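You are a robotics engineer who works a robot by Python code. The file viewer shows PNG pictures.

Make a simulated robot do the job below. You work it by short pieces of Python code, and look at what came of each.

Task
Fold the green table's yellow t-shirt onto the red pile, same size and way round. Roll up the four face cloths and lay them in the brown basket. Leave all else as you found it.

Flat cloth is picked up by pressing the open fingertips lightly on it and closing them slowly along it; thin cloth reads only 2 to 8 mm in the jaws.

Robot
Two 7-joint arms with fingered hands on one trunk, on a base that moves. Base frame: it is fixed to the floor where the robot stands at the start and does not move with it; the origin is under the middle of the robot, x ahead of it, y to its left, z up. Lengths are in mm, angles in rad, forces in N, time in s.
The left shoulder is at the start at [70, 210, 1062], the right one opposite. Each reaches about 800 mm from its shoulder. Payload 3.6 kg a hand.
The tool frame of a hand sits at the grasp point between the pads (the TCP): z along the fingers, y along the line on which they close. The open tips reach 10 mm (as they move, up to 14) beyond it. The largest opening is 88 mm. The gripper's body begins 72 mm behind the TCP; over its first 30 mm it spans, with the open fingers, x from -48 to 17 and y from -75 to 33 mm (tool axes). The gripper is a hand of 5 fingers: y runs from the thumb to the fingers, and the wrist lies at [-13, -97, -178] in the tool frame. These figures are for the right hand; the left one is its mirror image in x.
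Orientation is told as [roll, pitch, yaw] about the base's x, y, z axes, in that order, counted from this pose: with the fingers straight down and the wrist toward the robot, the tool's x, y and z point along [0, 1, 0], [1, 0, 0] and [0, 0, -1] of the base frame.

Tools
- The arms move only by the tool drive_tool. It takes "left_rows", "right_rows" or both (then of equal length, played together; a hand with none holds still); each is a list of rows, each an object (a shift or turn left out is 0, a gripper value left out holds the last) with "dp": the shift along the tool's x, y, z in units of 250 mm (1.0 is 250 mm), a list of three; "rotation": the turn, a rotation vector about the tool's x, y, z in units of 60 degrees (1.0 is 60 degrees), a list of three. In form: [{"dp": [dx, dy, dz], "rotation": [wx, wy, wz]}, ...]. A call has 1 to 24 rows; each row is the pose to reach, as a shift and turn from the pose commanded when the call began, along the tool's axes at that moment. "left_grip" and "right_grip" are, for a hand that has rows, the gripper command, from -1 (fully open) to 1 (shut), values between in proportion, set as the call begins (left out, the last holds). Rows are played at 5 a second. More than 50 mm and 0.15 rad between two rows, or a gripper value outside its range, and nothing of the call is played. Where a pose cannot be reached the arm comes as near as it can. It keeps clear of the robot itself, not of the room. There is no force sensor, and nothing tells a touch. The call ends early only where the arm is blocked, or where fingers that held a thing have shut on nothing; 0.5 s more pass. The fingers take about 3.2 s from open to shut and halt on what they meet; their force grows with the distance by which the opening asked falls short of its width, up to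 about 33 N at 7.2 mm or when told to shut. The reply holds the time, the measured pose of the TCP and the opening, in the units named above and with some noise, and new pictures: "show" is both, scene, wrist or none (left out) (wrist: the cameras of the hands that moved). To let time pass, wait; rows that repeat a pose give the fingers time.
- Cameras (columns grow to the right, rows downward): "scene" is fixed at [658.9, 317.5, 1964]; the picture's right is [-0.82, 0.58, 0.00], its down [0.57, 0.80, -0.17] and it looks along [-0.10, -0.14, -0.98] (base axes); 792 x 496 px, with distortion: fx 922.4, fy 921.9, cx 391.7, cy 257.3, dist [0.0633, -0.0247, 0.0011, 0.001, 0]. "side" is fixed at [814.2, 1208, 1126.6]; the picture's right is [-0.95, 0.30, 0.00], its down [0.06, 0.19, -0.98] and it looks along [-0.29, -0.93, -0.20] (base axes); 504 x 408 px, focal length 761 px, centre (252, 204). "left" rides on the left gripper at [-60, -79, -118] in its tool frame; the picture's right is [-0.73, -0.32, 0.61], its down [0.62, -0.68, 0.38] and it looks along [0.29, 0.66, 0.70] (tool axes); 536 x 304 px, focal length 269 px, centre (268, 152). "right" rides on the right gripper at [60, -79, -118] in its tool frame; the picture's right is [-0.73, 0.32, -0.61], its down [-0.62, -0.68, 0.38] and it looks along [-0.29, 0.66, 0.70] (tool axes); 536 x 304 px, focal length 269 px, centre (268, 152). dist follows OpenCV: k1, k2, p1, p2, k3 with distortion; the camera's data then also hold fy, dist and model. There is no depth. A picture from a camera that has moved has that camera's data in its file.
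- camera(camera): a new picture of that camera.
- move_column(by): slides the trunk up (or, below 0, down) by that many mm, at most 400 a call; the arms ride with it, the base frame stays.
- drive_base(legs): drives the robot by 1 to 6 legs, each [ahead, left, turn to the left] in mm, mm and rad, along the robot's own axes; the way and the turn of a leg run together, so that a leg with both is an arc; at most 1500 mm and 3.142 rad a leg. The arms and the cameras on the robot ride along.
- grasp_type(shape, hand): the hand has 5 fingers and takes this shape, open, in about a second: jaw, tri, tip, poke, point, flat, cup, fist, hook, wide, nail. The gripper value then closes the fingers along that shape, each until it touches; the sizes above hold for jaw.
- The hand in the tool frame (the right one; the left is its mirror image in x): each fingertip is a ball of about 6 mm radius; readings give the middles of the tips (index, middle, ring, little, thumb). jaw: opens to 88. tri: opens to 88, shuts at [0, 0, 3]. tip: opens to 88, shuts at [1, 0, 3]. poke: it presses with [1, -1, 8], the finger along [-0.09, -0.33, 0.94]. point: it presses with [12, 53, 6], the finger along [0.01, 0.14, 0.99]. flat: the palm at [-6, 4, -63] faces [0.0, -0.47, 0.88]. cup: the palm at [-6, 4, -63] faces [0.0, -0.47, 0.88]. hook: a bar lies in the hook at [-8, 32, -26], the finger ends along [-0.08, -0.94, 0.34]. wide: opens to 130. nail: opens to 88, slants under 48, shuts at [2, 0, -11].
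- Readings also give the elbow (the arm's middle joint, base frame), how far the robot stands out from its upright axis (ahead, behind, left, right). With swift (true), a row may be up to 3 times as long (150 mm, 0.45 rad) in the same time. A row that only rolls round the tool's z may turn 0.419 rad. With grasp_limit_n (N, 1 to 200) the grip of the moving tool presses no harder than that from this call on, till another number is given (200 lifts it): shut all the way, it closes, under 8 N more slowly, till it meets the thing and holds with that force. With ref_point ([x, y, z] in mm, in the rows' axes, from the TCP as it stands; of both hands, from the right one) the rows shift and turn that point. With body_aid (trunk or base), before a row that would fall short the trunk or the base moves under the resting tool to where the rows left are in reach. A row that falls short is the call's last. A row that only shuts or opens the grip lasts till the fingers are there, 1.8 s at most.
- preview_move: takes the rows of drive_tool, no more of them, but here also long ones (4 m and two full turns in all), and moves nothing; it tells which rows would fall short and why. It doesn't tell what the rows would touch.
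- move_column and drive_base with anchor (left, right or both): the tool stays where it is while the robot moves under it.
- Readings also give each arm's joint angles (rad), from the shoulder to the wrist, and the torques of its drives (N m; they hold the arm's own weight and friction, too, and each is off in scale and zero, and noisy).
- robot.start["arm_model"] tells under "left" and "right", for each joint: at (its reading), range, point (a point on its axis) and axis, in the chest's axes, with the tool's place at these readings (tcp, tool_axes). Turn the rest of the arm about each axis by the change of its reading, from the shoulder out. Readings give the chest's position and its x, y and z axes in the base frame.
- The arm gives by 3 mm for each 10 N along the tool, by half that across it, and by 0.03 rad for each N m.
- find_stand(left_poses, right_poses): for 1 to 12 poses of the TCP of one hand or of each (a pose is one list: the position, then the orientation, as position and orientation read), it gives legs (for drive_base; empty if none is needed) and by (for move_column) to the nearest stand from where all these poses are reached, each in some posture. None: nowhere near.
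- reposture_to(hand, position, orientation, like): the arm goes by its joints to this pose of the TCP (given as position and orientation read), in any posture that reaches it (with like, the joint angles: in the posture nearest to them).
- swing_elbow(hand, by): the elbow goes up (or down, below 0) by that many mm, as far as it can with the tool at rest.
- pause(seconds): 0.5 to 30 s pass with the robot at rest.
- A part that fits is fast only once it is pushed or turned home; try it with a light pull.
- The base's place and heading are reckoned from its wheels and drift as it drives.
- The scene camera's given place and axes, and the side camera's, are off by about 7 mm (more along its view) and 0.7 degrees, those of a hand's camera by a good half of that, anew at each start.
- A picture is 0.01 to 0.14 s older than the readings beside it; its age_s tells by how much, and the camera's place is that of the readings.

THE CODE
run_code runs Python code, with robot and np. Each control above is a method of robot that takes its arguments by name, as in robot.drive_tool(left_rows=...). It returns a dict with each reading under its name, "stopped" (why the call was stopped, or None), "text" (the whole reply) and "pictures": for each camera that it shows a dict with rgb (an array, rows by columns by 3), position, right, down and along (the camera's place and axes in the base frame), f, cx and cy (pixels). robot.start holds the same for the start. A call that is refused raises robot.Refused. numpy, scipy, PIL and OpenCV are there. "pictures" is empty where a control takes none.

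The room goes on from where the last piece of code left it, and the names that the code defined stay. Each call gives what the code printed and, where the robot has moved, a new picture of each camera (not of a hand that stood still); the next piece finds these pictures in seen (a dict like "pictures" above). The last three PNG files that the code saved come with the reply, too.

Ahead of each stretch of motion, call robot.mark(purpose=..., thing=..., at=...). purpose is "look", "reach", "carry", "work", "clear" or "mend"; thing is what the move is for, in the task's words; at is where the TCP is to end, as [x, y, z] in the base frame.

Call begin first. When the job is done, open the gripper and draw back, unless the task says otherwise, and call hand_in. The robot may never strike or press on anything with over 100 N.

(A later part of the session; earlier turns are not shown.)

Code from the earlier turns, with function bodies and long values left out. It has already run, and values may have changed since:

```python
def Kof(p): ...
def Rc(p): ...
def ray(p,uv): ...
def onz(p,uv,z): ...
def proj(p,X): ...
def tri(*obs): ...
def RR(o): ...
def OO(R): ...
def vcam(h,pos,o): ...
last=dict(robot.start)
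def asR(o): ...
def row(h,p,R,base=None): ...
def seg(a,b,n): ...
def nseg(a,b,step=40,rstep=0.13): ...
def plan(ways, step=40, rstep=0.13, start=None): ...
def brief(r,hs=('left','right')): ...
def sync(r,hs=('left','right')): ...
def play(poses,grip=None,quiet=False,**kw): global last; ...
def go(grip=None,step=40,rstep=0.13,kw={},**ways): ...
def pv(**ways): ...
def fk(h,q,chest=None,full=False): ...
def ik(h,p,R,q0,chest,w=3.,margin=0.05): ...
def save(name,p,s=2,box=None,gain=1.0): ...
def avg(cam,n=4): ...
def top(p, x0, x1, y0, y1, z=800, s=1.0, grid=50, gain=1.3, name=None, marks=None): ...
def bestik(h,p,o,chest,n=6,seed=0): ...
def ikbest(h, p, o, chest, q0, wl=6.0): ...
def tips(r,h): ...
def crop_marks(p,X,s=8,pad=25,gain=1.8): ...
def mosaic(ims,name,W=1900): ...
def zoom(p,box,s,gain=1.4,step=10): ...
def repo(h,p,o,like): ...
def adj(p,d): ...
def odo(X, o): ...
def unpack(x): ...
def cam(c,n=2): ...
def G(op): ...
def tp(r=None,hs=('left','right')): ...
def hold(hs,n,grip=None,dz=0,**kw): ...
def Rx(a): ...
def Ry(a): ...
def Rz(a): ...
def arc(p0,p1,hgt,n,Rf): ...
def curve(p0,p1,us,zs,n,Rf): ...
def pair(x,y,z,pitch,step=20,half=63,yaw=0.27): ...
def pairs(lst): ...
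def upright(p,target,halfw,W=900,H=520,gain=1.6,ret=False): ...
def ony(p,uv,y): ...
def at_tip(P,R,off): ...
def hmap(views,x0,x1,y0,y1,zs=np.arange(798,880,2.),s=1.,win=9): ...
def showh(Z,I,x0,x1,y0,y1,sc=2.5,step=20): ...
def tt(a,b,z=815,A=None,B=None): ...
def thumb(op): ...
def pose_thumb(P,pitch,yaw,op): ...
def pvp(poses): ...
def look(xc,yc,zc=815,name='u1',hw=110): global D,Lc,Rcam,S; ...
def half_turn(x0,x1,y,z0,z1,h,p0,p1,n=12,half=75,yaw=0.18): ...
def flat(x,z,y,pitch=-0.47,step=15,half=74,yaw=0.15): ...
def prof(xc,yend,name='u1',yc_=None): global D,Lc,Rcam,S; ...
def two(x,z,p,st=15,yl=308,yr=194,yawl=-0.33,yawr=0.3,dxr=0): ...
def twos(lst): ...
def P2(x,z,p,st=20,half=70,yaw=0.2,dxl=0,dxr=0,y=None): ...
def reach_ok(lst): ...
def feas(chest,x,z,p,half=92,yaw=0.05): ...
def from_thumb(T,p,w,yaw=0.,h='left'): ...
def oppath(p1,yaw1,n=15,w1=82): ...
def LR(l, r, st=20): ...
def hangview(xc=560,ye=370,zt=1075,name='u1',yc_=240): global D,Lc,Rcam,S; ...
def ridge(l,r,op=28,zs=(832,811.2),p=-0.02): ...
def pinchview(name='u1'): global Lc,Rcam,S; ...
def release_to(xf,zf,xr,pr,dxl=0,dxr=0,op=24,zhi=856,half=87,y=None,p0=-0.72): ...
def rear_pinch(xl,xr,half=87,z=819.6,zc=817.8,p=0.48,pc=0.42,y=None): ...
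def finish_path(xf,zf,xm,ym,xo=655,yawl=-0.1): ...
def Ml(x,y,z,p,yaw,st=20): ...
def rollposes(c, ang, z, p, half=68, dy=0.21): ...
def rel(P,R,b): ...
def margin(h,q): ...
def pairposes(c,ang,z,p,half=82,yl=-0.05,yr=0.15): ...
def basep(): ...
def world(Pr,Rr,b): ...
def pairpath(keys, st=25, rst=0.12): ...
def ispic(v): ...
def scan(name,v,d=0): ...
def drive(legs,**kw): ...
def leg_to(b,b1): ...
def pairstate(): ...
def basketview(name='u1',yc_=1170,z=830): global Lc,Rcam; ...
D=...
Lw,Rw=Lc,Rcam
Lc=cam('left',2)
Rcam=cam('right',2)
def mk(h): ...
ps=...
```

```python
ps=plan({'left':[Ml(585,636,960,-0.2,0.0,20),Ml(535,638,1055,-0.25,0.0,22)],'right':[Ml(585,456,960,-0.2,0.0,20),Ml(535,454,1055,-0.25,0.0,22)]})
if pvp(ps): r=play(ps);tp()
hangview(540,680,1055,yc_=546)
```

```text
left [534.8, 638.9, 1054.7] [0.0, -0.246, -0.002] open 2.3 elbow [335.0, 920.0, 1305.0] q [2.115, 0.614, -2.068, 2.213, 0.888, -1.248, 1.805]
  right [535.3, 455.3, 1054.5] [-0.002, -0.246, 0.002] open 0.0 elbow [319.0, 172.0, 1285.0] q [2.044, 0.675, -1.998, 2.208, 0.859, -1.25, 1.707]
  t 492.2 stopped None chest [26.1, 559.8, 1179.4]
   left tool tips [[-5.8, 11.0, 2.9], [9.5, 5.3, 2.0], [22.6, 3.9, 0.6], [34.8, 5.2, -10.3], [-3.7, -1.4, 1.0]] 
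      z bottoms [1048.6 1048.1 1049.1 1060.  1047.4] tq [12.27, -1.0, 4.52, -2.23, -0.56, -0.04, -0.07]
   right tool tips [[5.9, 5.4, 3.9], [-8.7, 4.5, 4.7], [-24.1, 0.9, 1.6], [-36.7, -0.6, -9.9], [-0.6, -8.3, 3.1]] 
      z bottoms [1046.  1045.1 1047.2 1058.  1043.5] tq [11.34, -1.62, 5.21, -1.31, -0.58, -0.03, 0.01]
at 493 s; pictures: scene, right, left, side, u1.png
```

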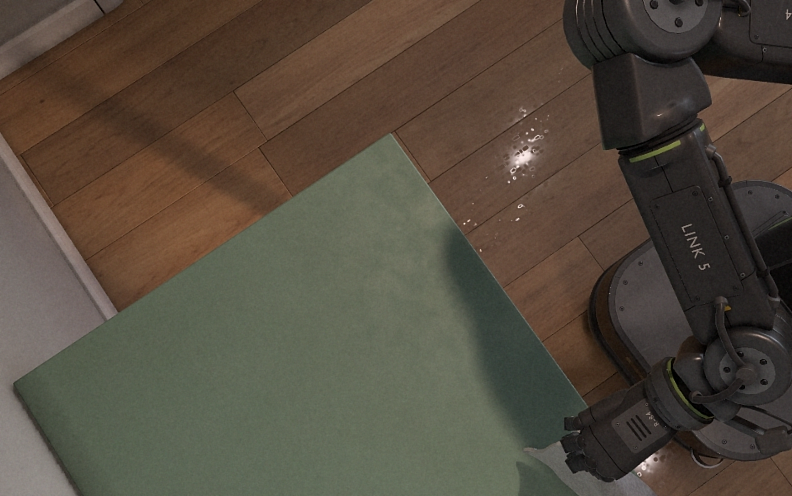

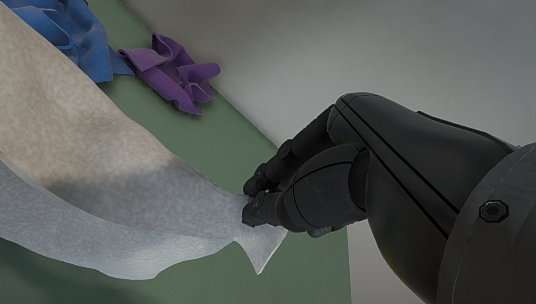

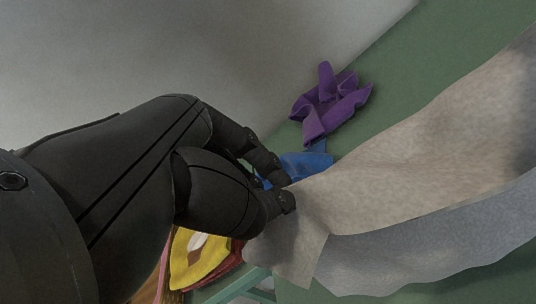

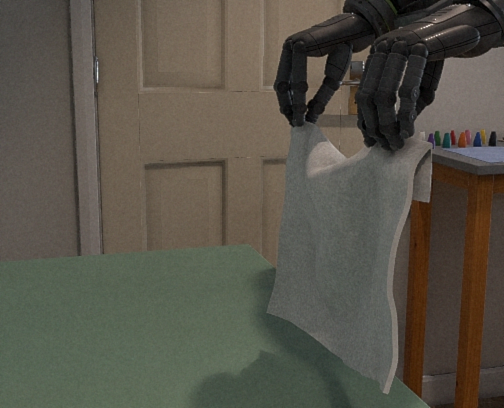

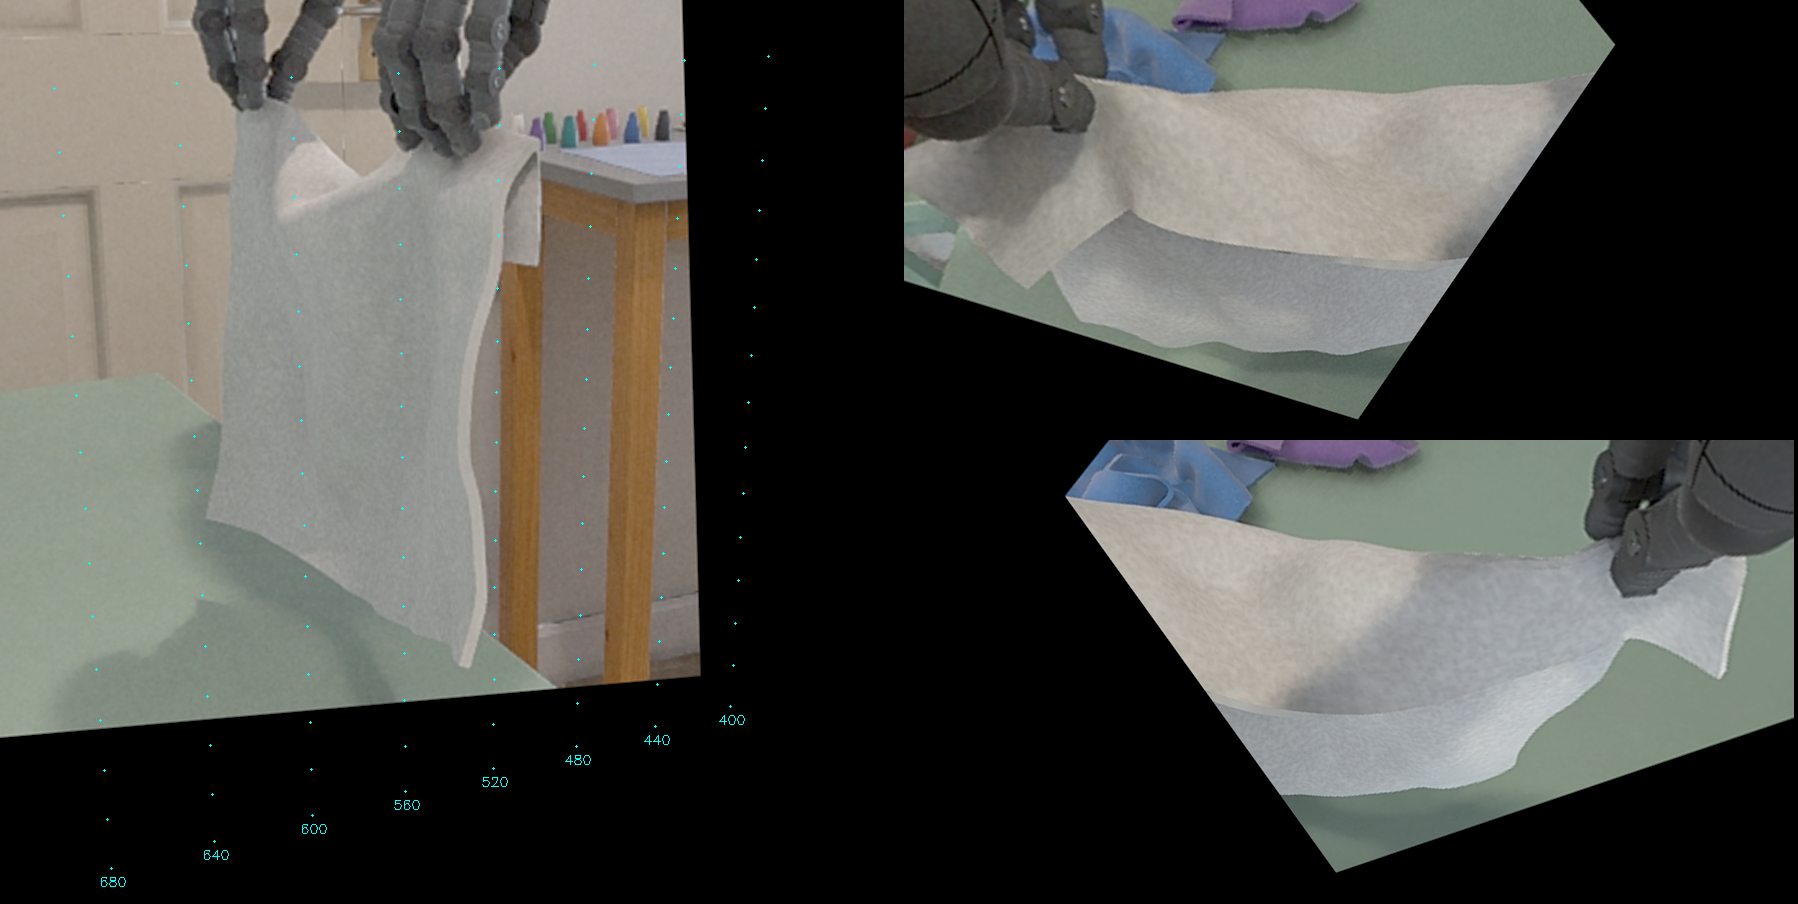

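```python
print('bottom corners',ony(D,(386,392),675),ony(D,(268,313),415))
robot.mark(purpose='carry',thing='white face cloth to the clear part of the table',at=[590,250,1055])
r=drive([leg_to(basep(),(88,255,0))]);brief(r)
s0=pairstate();print(np.round(s0,2))
yc=250
ps=plan(twos([P2(545,1040,-0.27,14,half=98,yaw=0)]))
if pvp(ps): r=play(ps);tp()
hangview(545,385,1040,yc_=250)
```

```text
bottom corners [530.2 675.  846.9] [546.2 415.  826.4]
base [87.0, 263.2, -0.013] stopped None t 495.2
  left [595.5, 349.0, 1054.4] [-0.003, -0.253, 0.011] open 2.3 elbow [393.1, 626.0, 1304.0] q [2.114, 0.618, -2.068, 2.218, 0.878, -1.253, 1.812]
  right [598.4, 165.2, 1055.4] [-0.005, -0.248, 0.014] open 0.0 elbow [385.0, -123.0, 1286.0] q [2.046, 0.675, -1.998, 2.21, 0.86, -1.25, 1.707]
  t 495.2 stopped None chest [88.4, 264.1, 1179.4]
[ 597.   257.1    0.  1054.9   -0.2   91.9   -0.    -0. ]
  left [545.7, 345.5, 1039.8] [0.0, -0.264, 0.002] open 2.3 elbow [386.0, 613.0, 1330.0] q [2.213, 0.565, -2.187, 2.403, 0.831, -1.288, 2.033]
  right [545.1, 148.9, 1039.7] [0.004, -0.272, -0.002] open 0.0 elbow [371.0, -129.0, 1305.0] q [2.154, 0.695, -2.147, 2.435, 0.771, -1.304, 1.929]
  t 497.1 stopped None chest [88.4, 260.9, 1179.9]
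   left tool tips [[-5.8, 11.0, 2.9], [9.5, 5.3, 2.0], [22.6, 3.9, 0.6], [34.8, 5.2, -10.3], [-3.7, -1.4, 1.0]] 
      z bottoms [1033.9 1033.3 1034.2 1045.1 1032.5] tq [11.2, -0.76, 3.69, -2.07, -0.49, -0.19, -0.02]
   right tool tips [[5.9, 5.4, 3.9], [-8.7, 4.5, 4.7], [-24.1, 0.9, 1.6], [-36.7, -0.6, -9.9], [-0.6, -8.3, 3.1]] 
      z bottoms [1031.4 1030.3 1032.3 1042.9 1028.5] tq [9.62, -1.63, 4.37, -1.52, -0.57, -0.11, 0.02]
at 499 s; pictures: scene, right, left, side, u1.png
```

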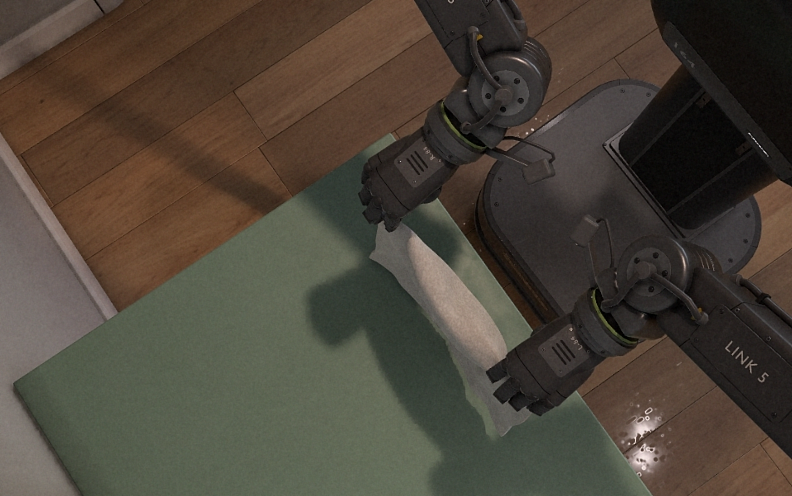

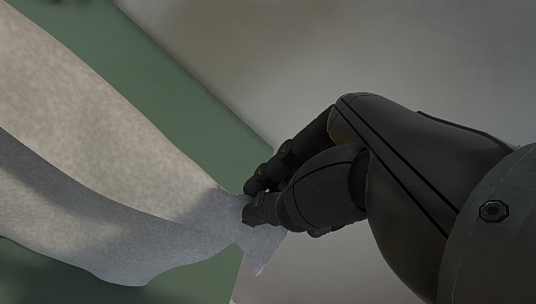

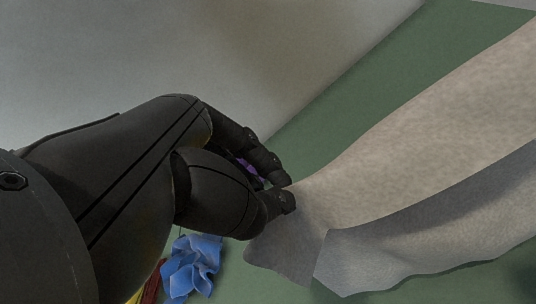

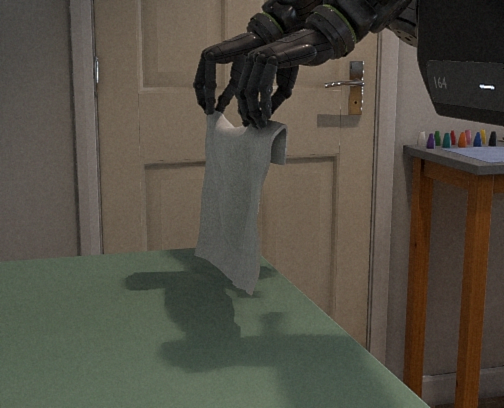

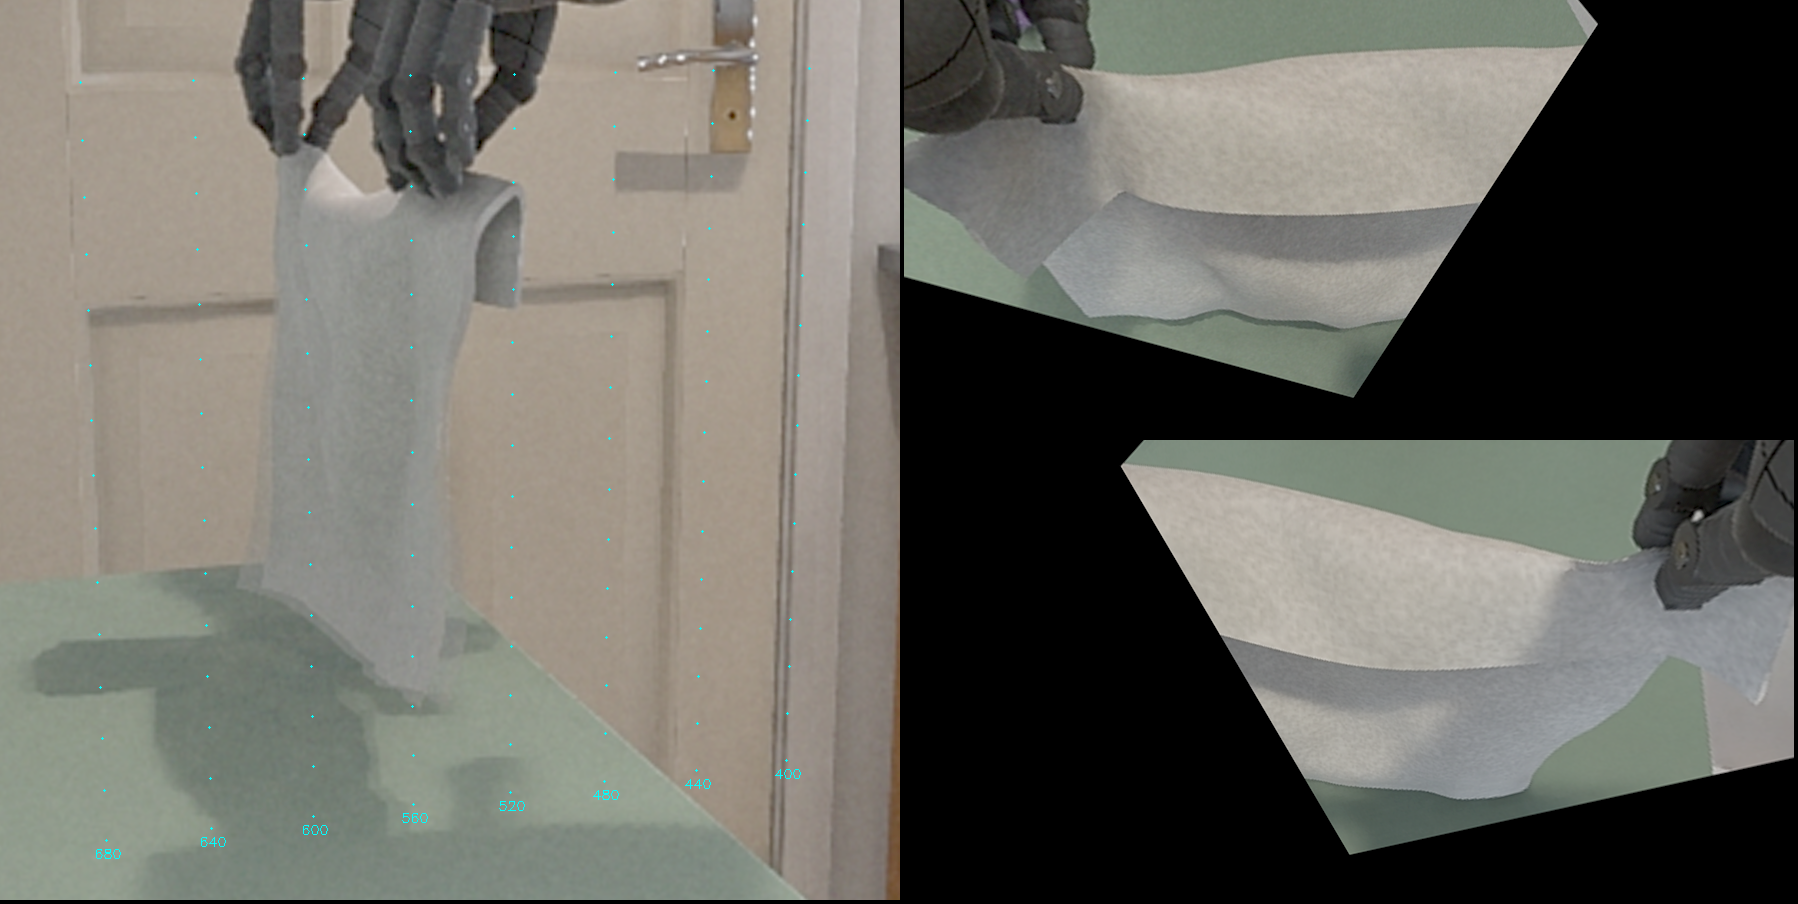

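```python
robot.mark(purpose='work',thing='white face cloth (lay flat, start the roll)',at=[768,250,821])
k=dict(half=98,yaw=0)
ps=plan(twos([P2(548,1010,-0.27,14,**k),P2(585,992,-0.25,18,dxl=-2,dxr=2,**k),P2(712,868,-0.08,22,dxl=-7,dxr=7,**k),P2(752,834,0.05,15,dxl=-8,dxr=8,**k),P2(768,821,0.1,9,dxl=-8,dxr=8,**k)]))
if pvp(ps): r=play(ps);tp()
prof(670,385)
```

```text
left [761.0, 346.4, 820.9] [-0.002, 0.101, 0.002] open 2.3 elbow [461.0, 508.0, 1137.0] q [1.478, 0.213, -2.073, 0.948, 1.286, -0.733, 1.044]
  right [776.3, 149.9, 820.5] [0.0, 0.1, -0.002] open 0.0 elbow [455.0, 14.0, 1127.0] q [1.443, 0.192, -2.039, 0.812, 1.374, -0.71, 0.871]
  t 505.5 stopped None chest [90.4, 261.2, 1178.8]
   left tool tips [[-5.8, 11.0, 2.9], [10.2, 5.2, 0.7], [22.6, 3.9, 0.6], [34.8, 5.2, -10.3], [-3.7, -1.4, 1.0]] 
      z bottoms [810.9 813.7 813.9 824.6 814.1] tq [17.11, 0.8, 3.5, -1.65, -0.25, 0.22, -0.02]
   right tool tips [[5.9, 4.5, 4.4], [-8.7, 4.5, 4.7], [-24.1, 0.9, 1.6], [-36.7, -0.6, -9.9], [-0.6, -8.3, 3.1]] 
      z bottoms [809.7 809.4 812.8 824.4 812.2] tq [15.28, 0.38, 2.96, -1.01, -0.22, 0.22, 0.03]
at 506 s; pictures: scene, right, left, side, u1.png
```

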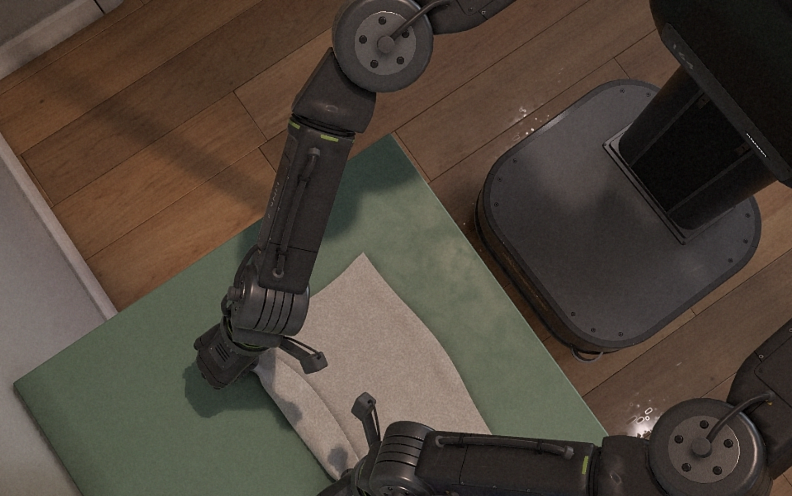

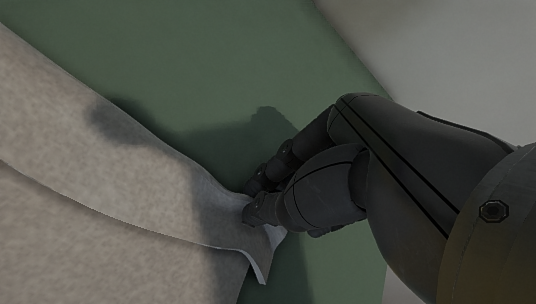

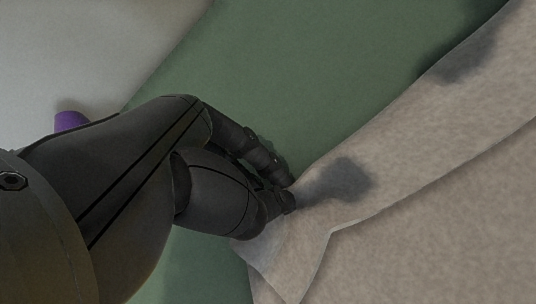

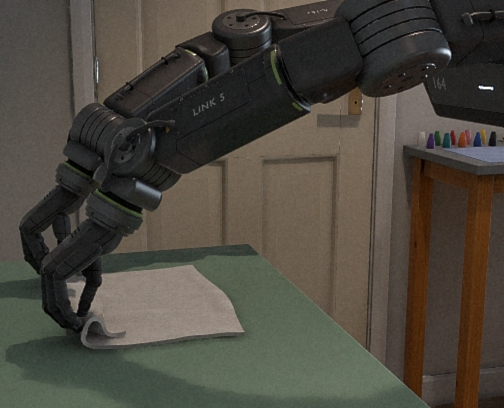

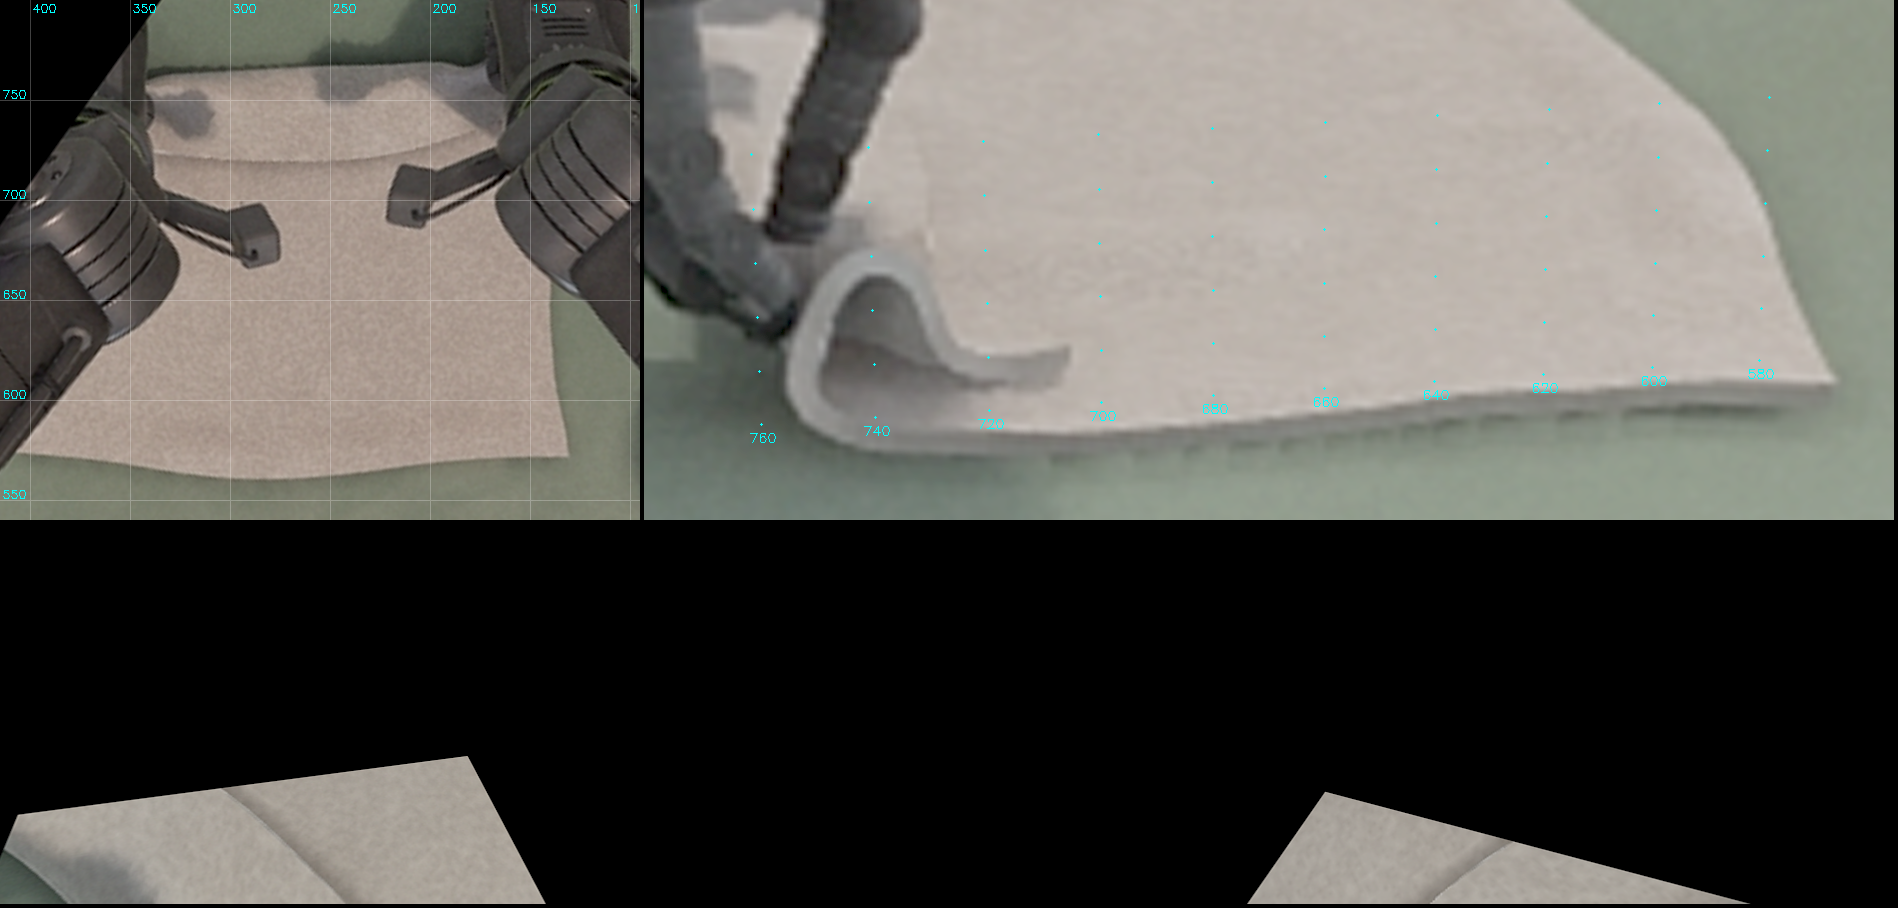

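```python
robot.mark(purpose='work',thing='white face cloth (roll up)',at=[688,250,822])
def Q(x,z,p,st,dx=0,dzl=0,half=98,y=None):
    y=yc if y is None else y
    return LR((x-dx,y+half,z+dzl,p,0),(x+dx,y-half,z,p,0),st)
ps=plan(twos([Q(765,837,-.17,12,8,3),Q(754,847,-.47,12,7,7),Q(735,848,-.72,12,6,8),Q(714,842,-.79,12,5,6),Q(698,833,-.78,10,4,3),Q(688,822,-.72,8,3.5,0)]),rstep=0.14)
if pvp(ps): r=play(ps);tp()
prof(700,400)
```

```text
left [685.4, 346.5, 822.0] [0.004, -0.719, -0.002] open 0.8 elbow [415.0, 588.0, 1057.0] q [1.164, 0.487, -1.99, 1.618, -0.393, -1.279, 2.089]
  right [691.0, 150.3, 821.0] [0.007, -0.717, -0.007] open 0.0 elbow [407.0, -81.0, 1065.0] q [1.19, 0.518, -2.019, 1.607, -0.407, -1.225, 2.133]
  t 508.9 stopped None chest [89.4, 261.1, 1180.0]
   left tool tips [[-5.2, 12.9, 3.9], [11.7, 4.1, 2.2], [23.0, 2.8, -0.5], [35.0, 4.2, -10.2], [-2.9, 1.1, -1.1]] 
      z bottoms [821.5 817.1 818.3 826.5 817.5] tq [13.28, 1.22, 4.29, 0.76, -0.57, -0.32, -0.04]
   right tool tips [[6.3, 5.9, 5.8], [-8.7, 4.5, 4.7], [-24.1, 0.9, 1.6], [-36.7, -0.6, -9.9], [-1.6, -7.6, 4.9]] 
      z bottoms [814.5 814.4 814.3 821.9 806.3] tq [11.77, 1.22, 4.22, 1.7, -0.42, -0.25, -0.06]
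at 509 s; pictures: scene, right, left, side, u1.png
```

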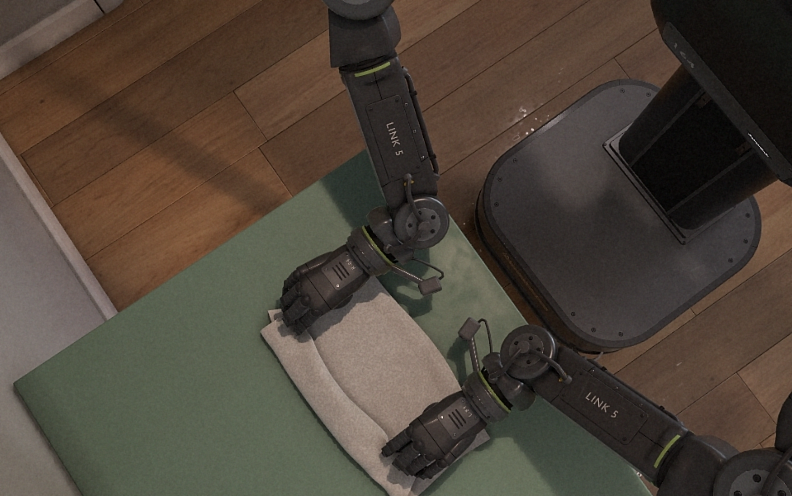

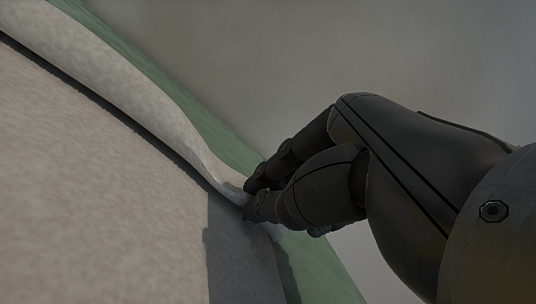

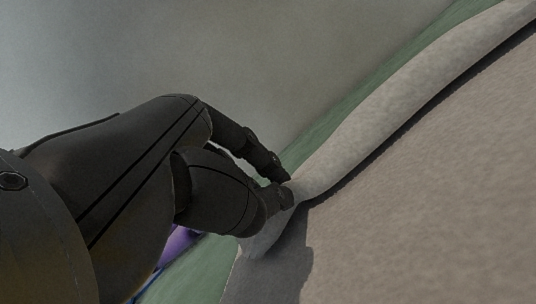

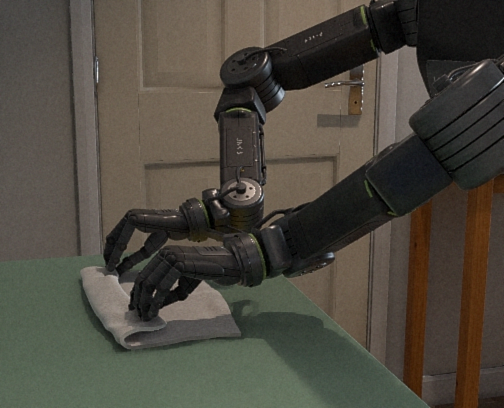

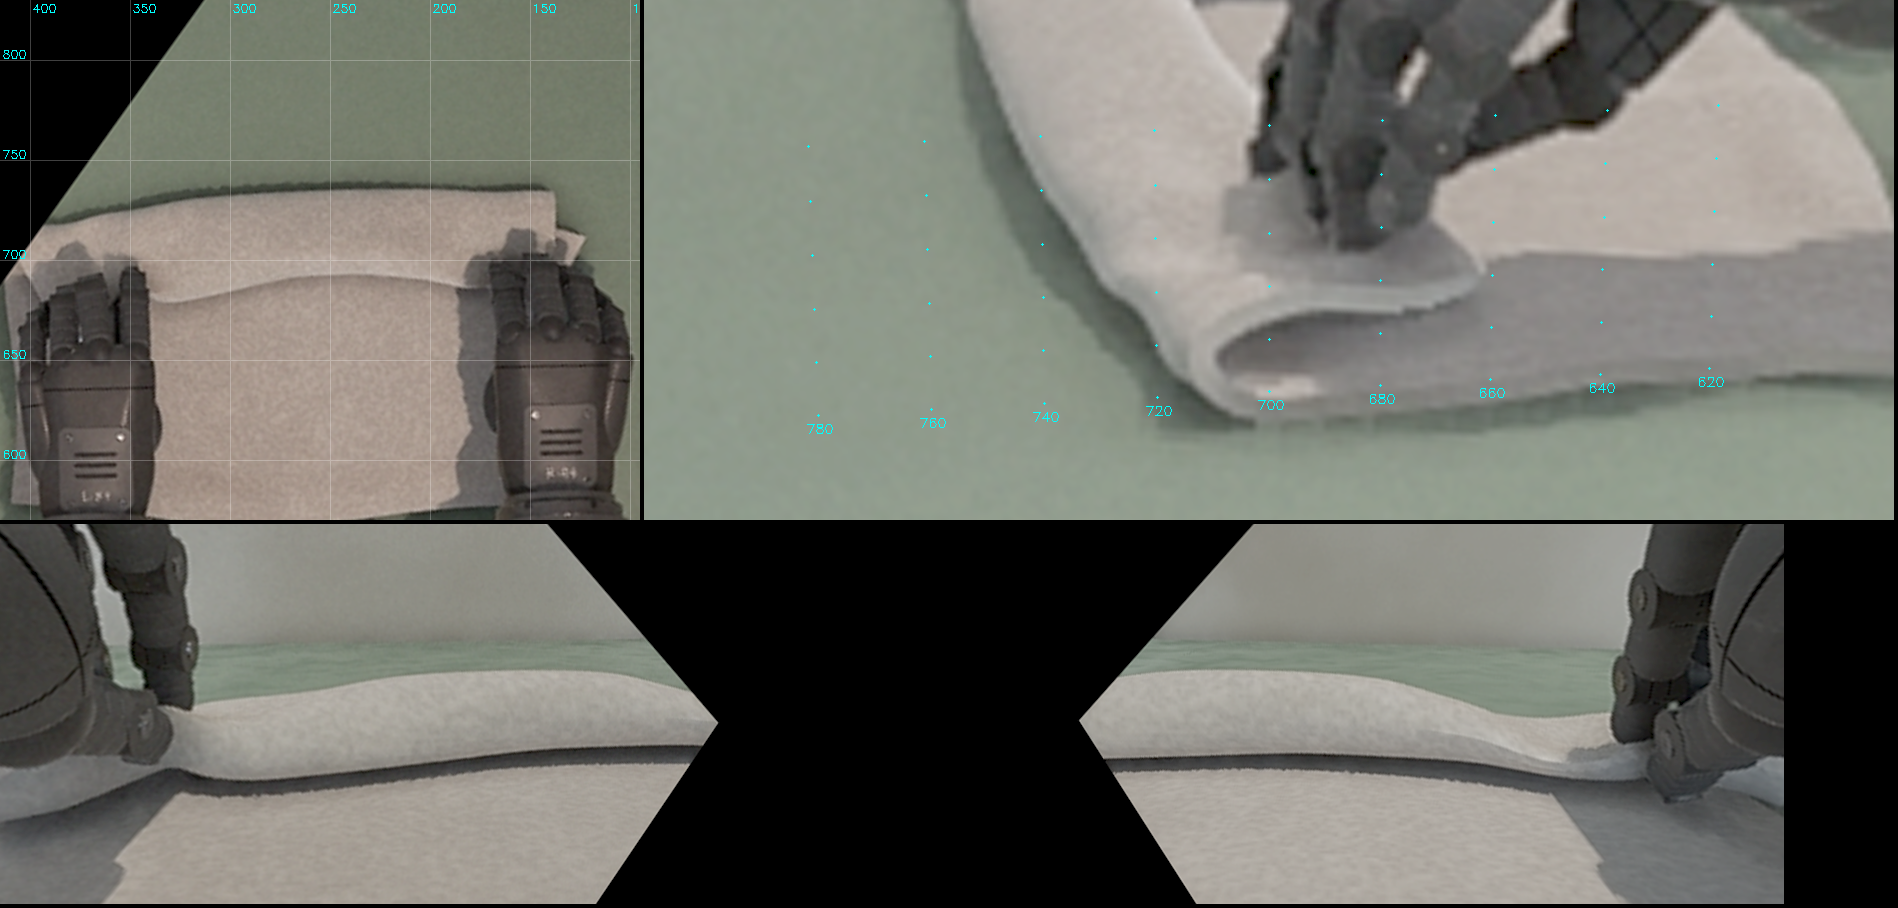

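```python
yc=263
ps=release_to(688,822,723.5,0.48,dxl=-5.5,dxr=5.5,zhi=856,half=92)
if pvp(ps): r=play(ps,{'left':G(26),'right':G(26)})
prof(700,400,yc_=263)
```

```text
left [722.6, 353.1, 850.8] [-0.002, 0.48, 0.002] open 26.5 elbow [460.0, 492.0, 1127.0] q [1.41, 0.169, -1.747, 0.716, 1.522, -1.176, 0.597]
  right [733.3, 168.7, 850.1] [0.003, 0.48, 0.002] open 26.9 elbow [456.0, 62.0, 1124.0] q [1.4, 0.047, -1.77, 0.489, 1.599, -1.168, 0.461]
  t 513.2 stopped None chest [90.5, 261.3, 1181.5]
at 513 s; pictures: scene, right, left, side, u1.png
```

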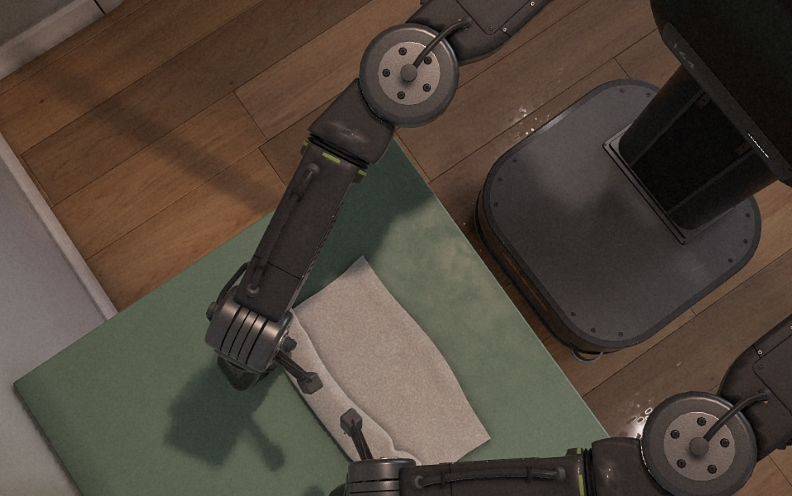

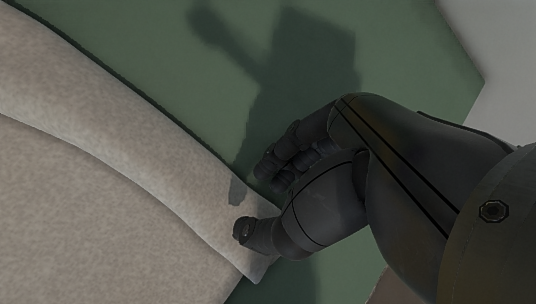

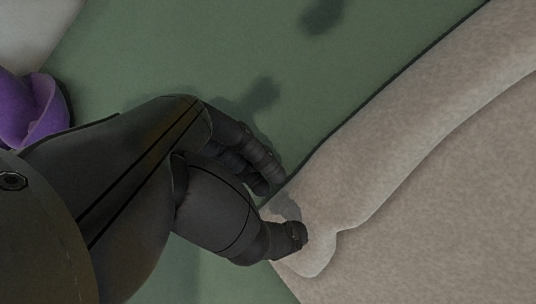

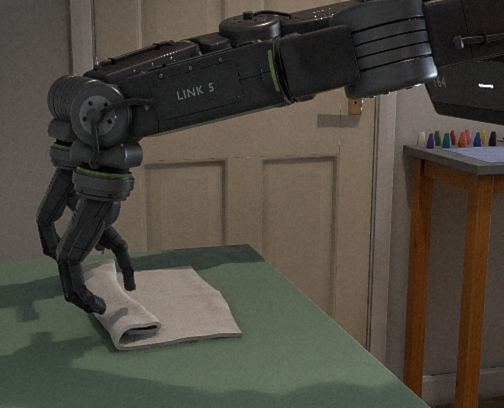

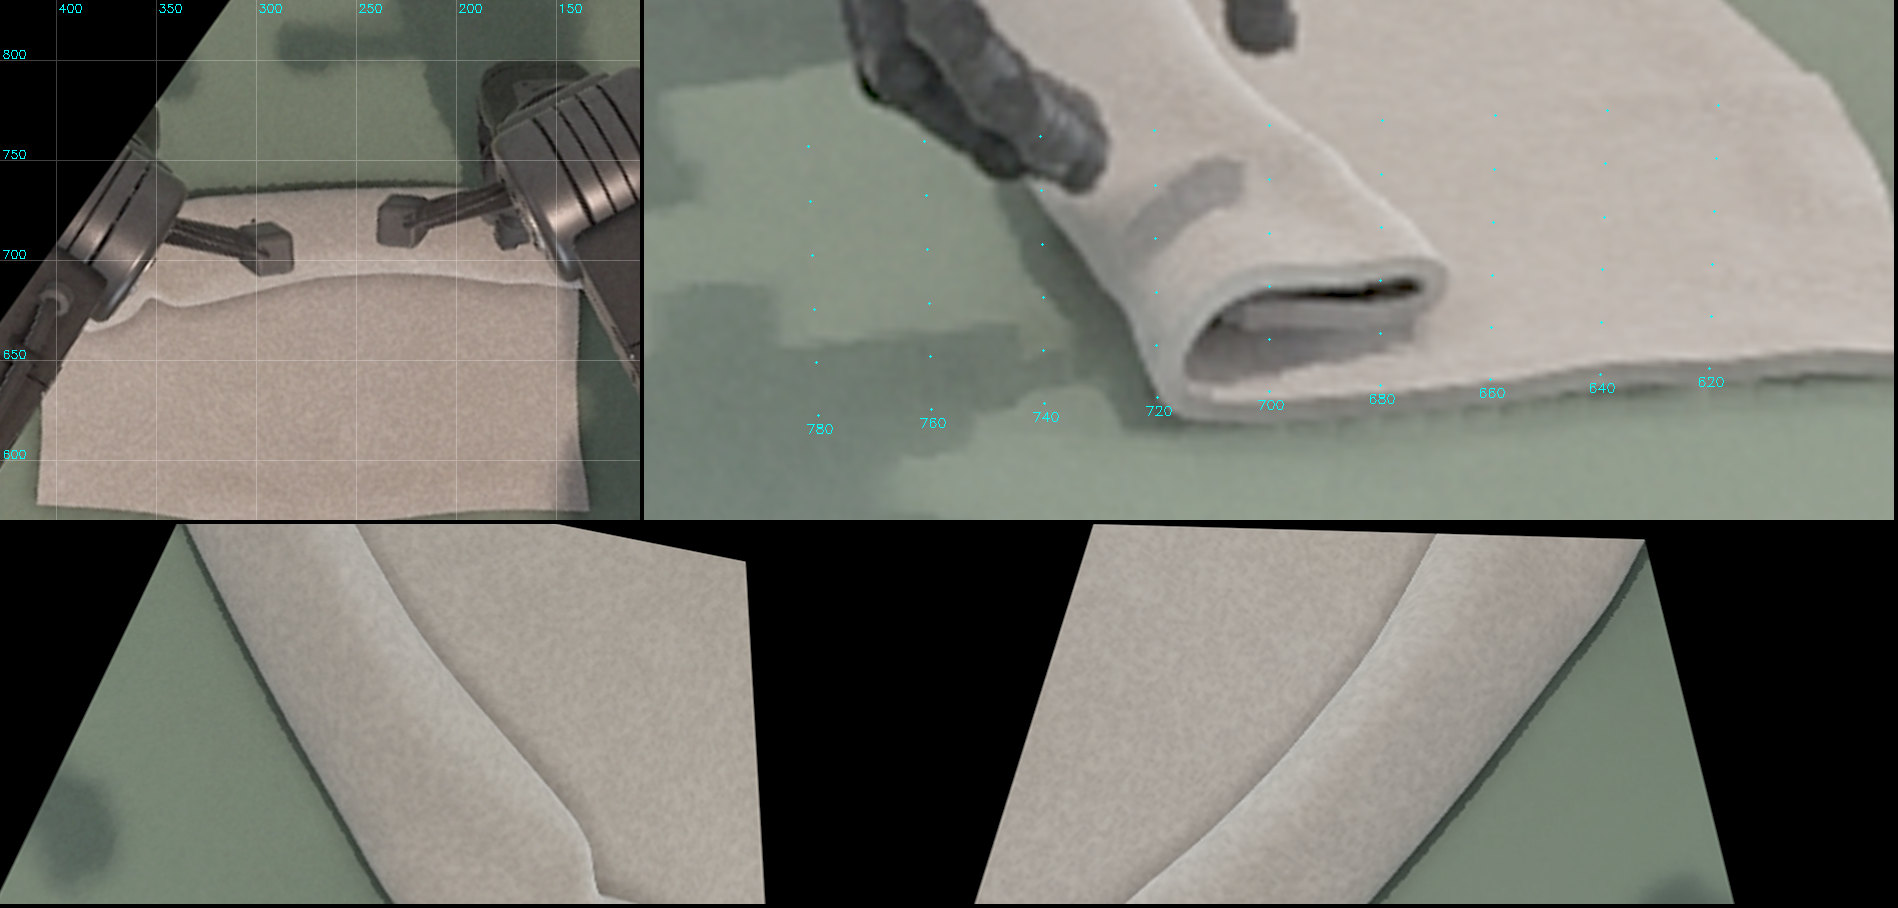

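```python
def loopview(xc,z=813,name='u1',new=False):
    global Lc,Rcam
    if new: Lc=cam('left',2);Rcam=cam('right',2)
    mosaic([top(Lc,xc-75,xc+65,yc-40,yc+160,z,4.5,grid=10,marks=mk('left')),top(Rcam,xc-75,xc+65,yc-160,yc+40,z,4.5,grid=10,marks=mk('right'))],name)
loopview(710)
```

```text
at 513 s; pictures: u1.png
```

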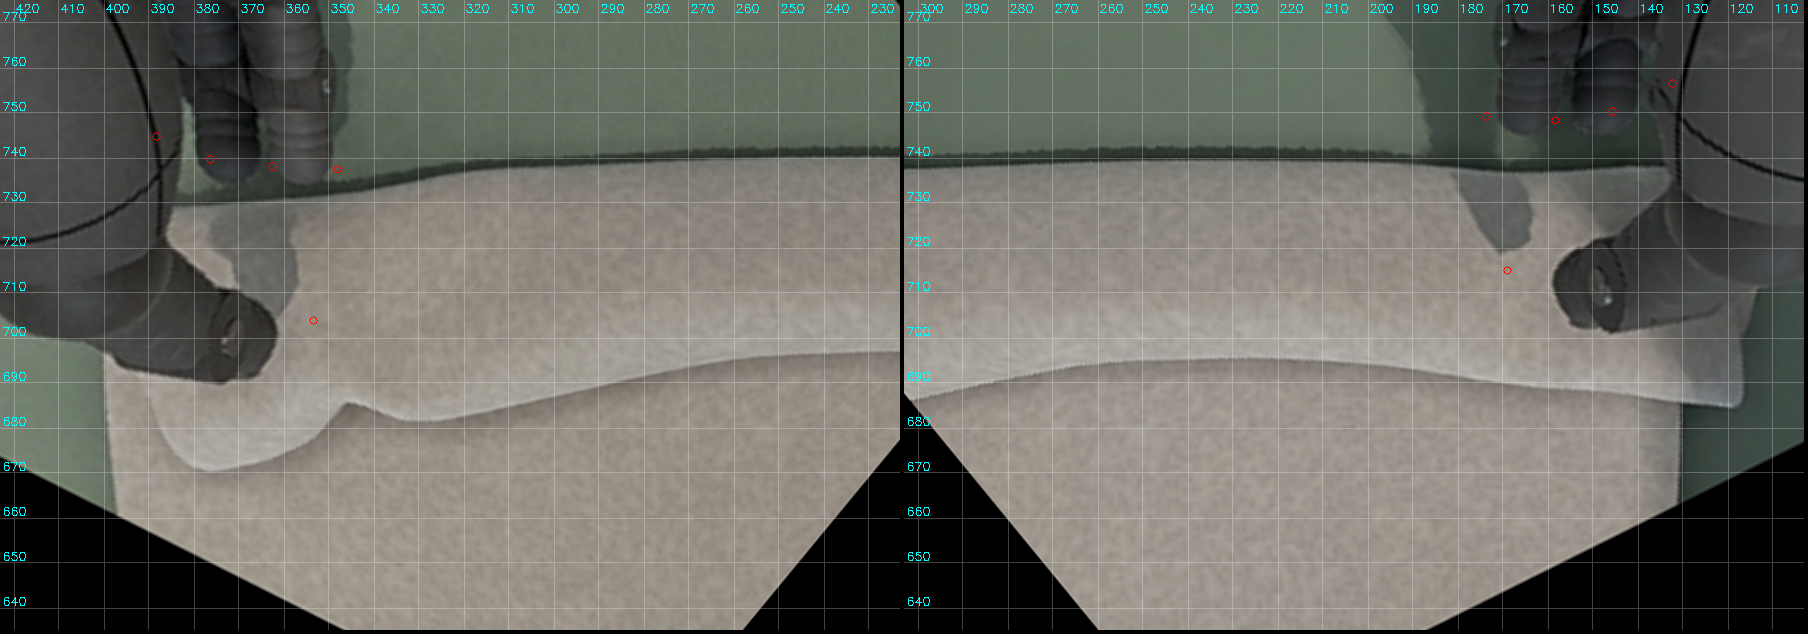

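```python
r=rear_pinch(722.5,728.5,half=92)
prof(700,400,yc_=263)
```

```text
left [723.2, 353.4, 817.5] [-0.004, 0.421, 0.0] open 0.0 elbow [456.0, 496.0, 1110.0] q [1.353, 0.182, -1.758, 0.74, 1.45, -1.072, 0.642]
  right [728.8, 168.6, 817.5] [0.005, 0.422, 0.002] open 0.0 elbow [453.0, 44.0, 1110.0] q [1.356, 0.103, -1.792, 0.613, 1.524, -1.059, 0.562]
  t 517.7 stopped None chest [90.1, 261.3, 1181.5]
   left tool tips [[-4.2, 4.5, 4.4], [10.8, 2.9, 4.2], [22.6, -0.6, -0.5], [35.6, -0.3, -10.3], [-1.0, -7.8, 2.7]] 
      z bottoms [805.7 806.4 812.1 820.9 812.2] tq [16.48, -0.18, 3.4, -0.95, -0.06, 0.21, -0.09]
   right tool tips [[5.9, 2.0, 2.1], [-10.5, 1.4, 3.6], [-22.7, -0.8, 0.8], [-36.7, -0.4, -11.3], [-0.5, -7.3, 2.6]] 
      z bottoms [808.8 807.6 811.  821.8 812.1] tq [14.57, -0.35, 2.93, -0.74, -0.19, 0.2, 0.0]
at 518 s; pictures: scene, right, left, side, u1.png
```

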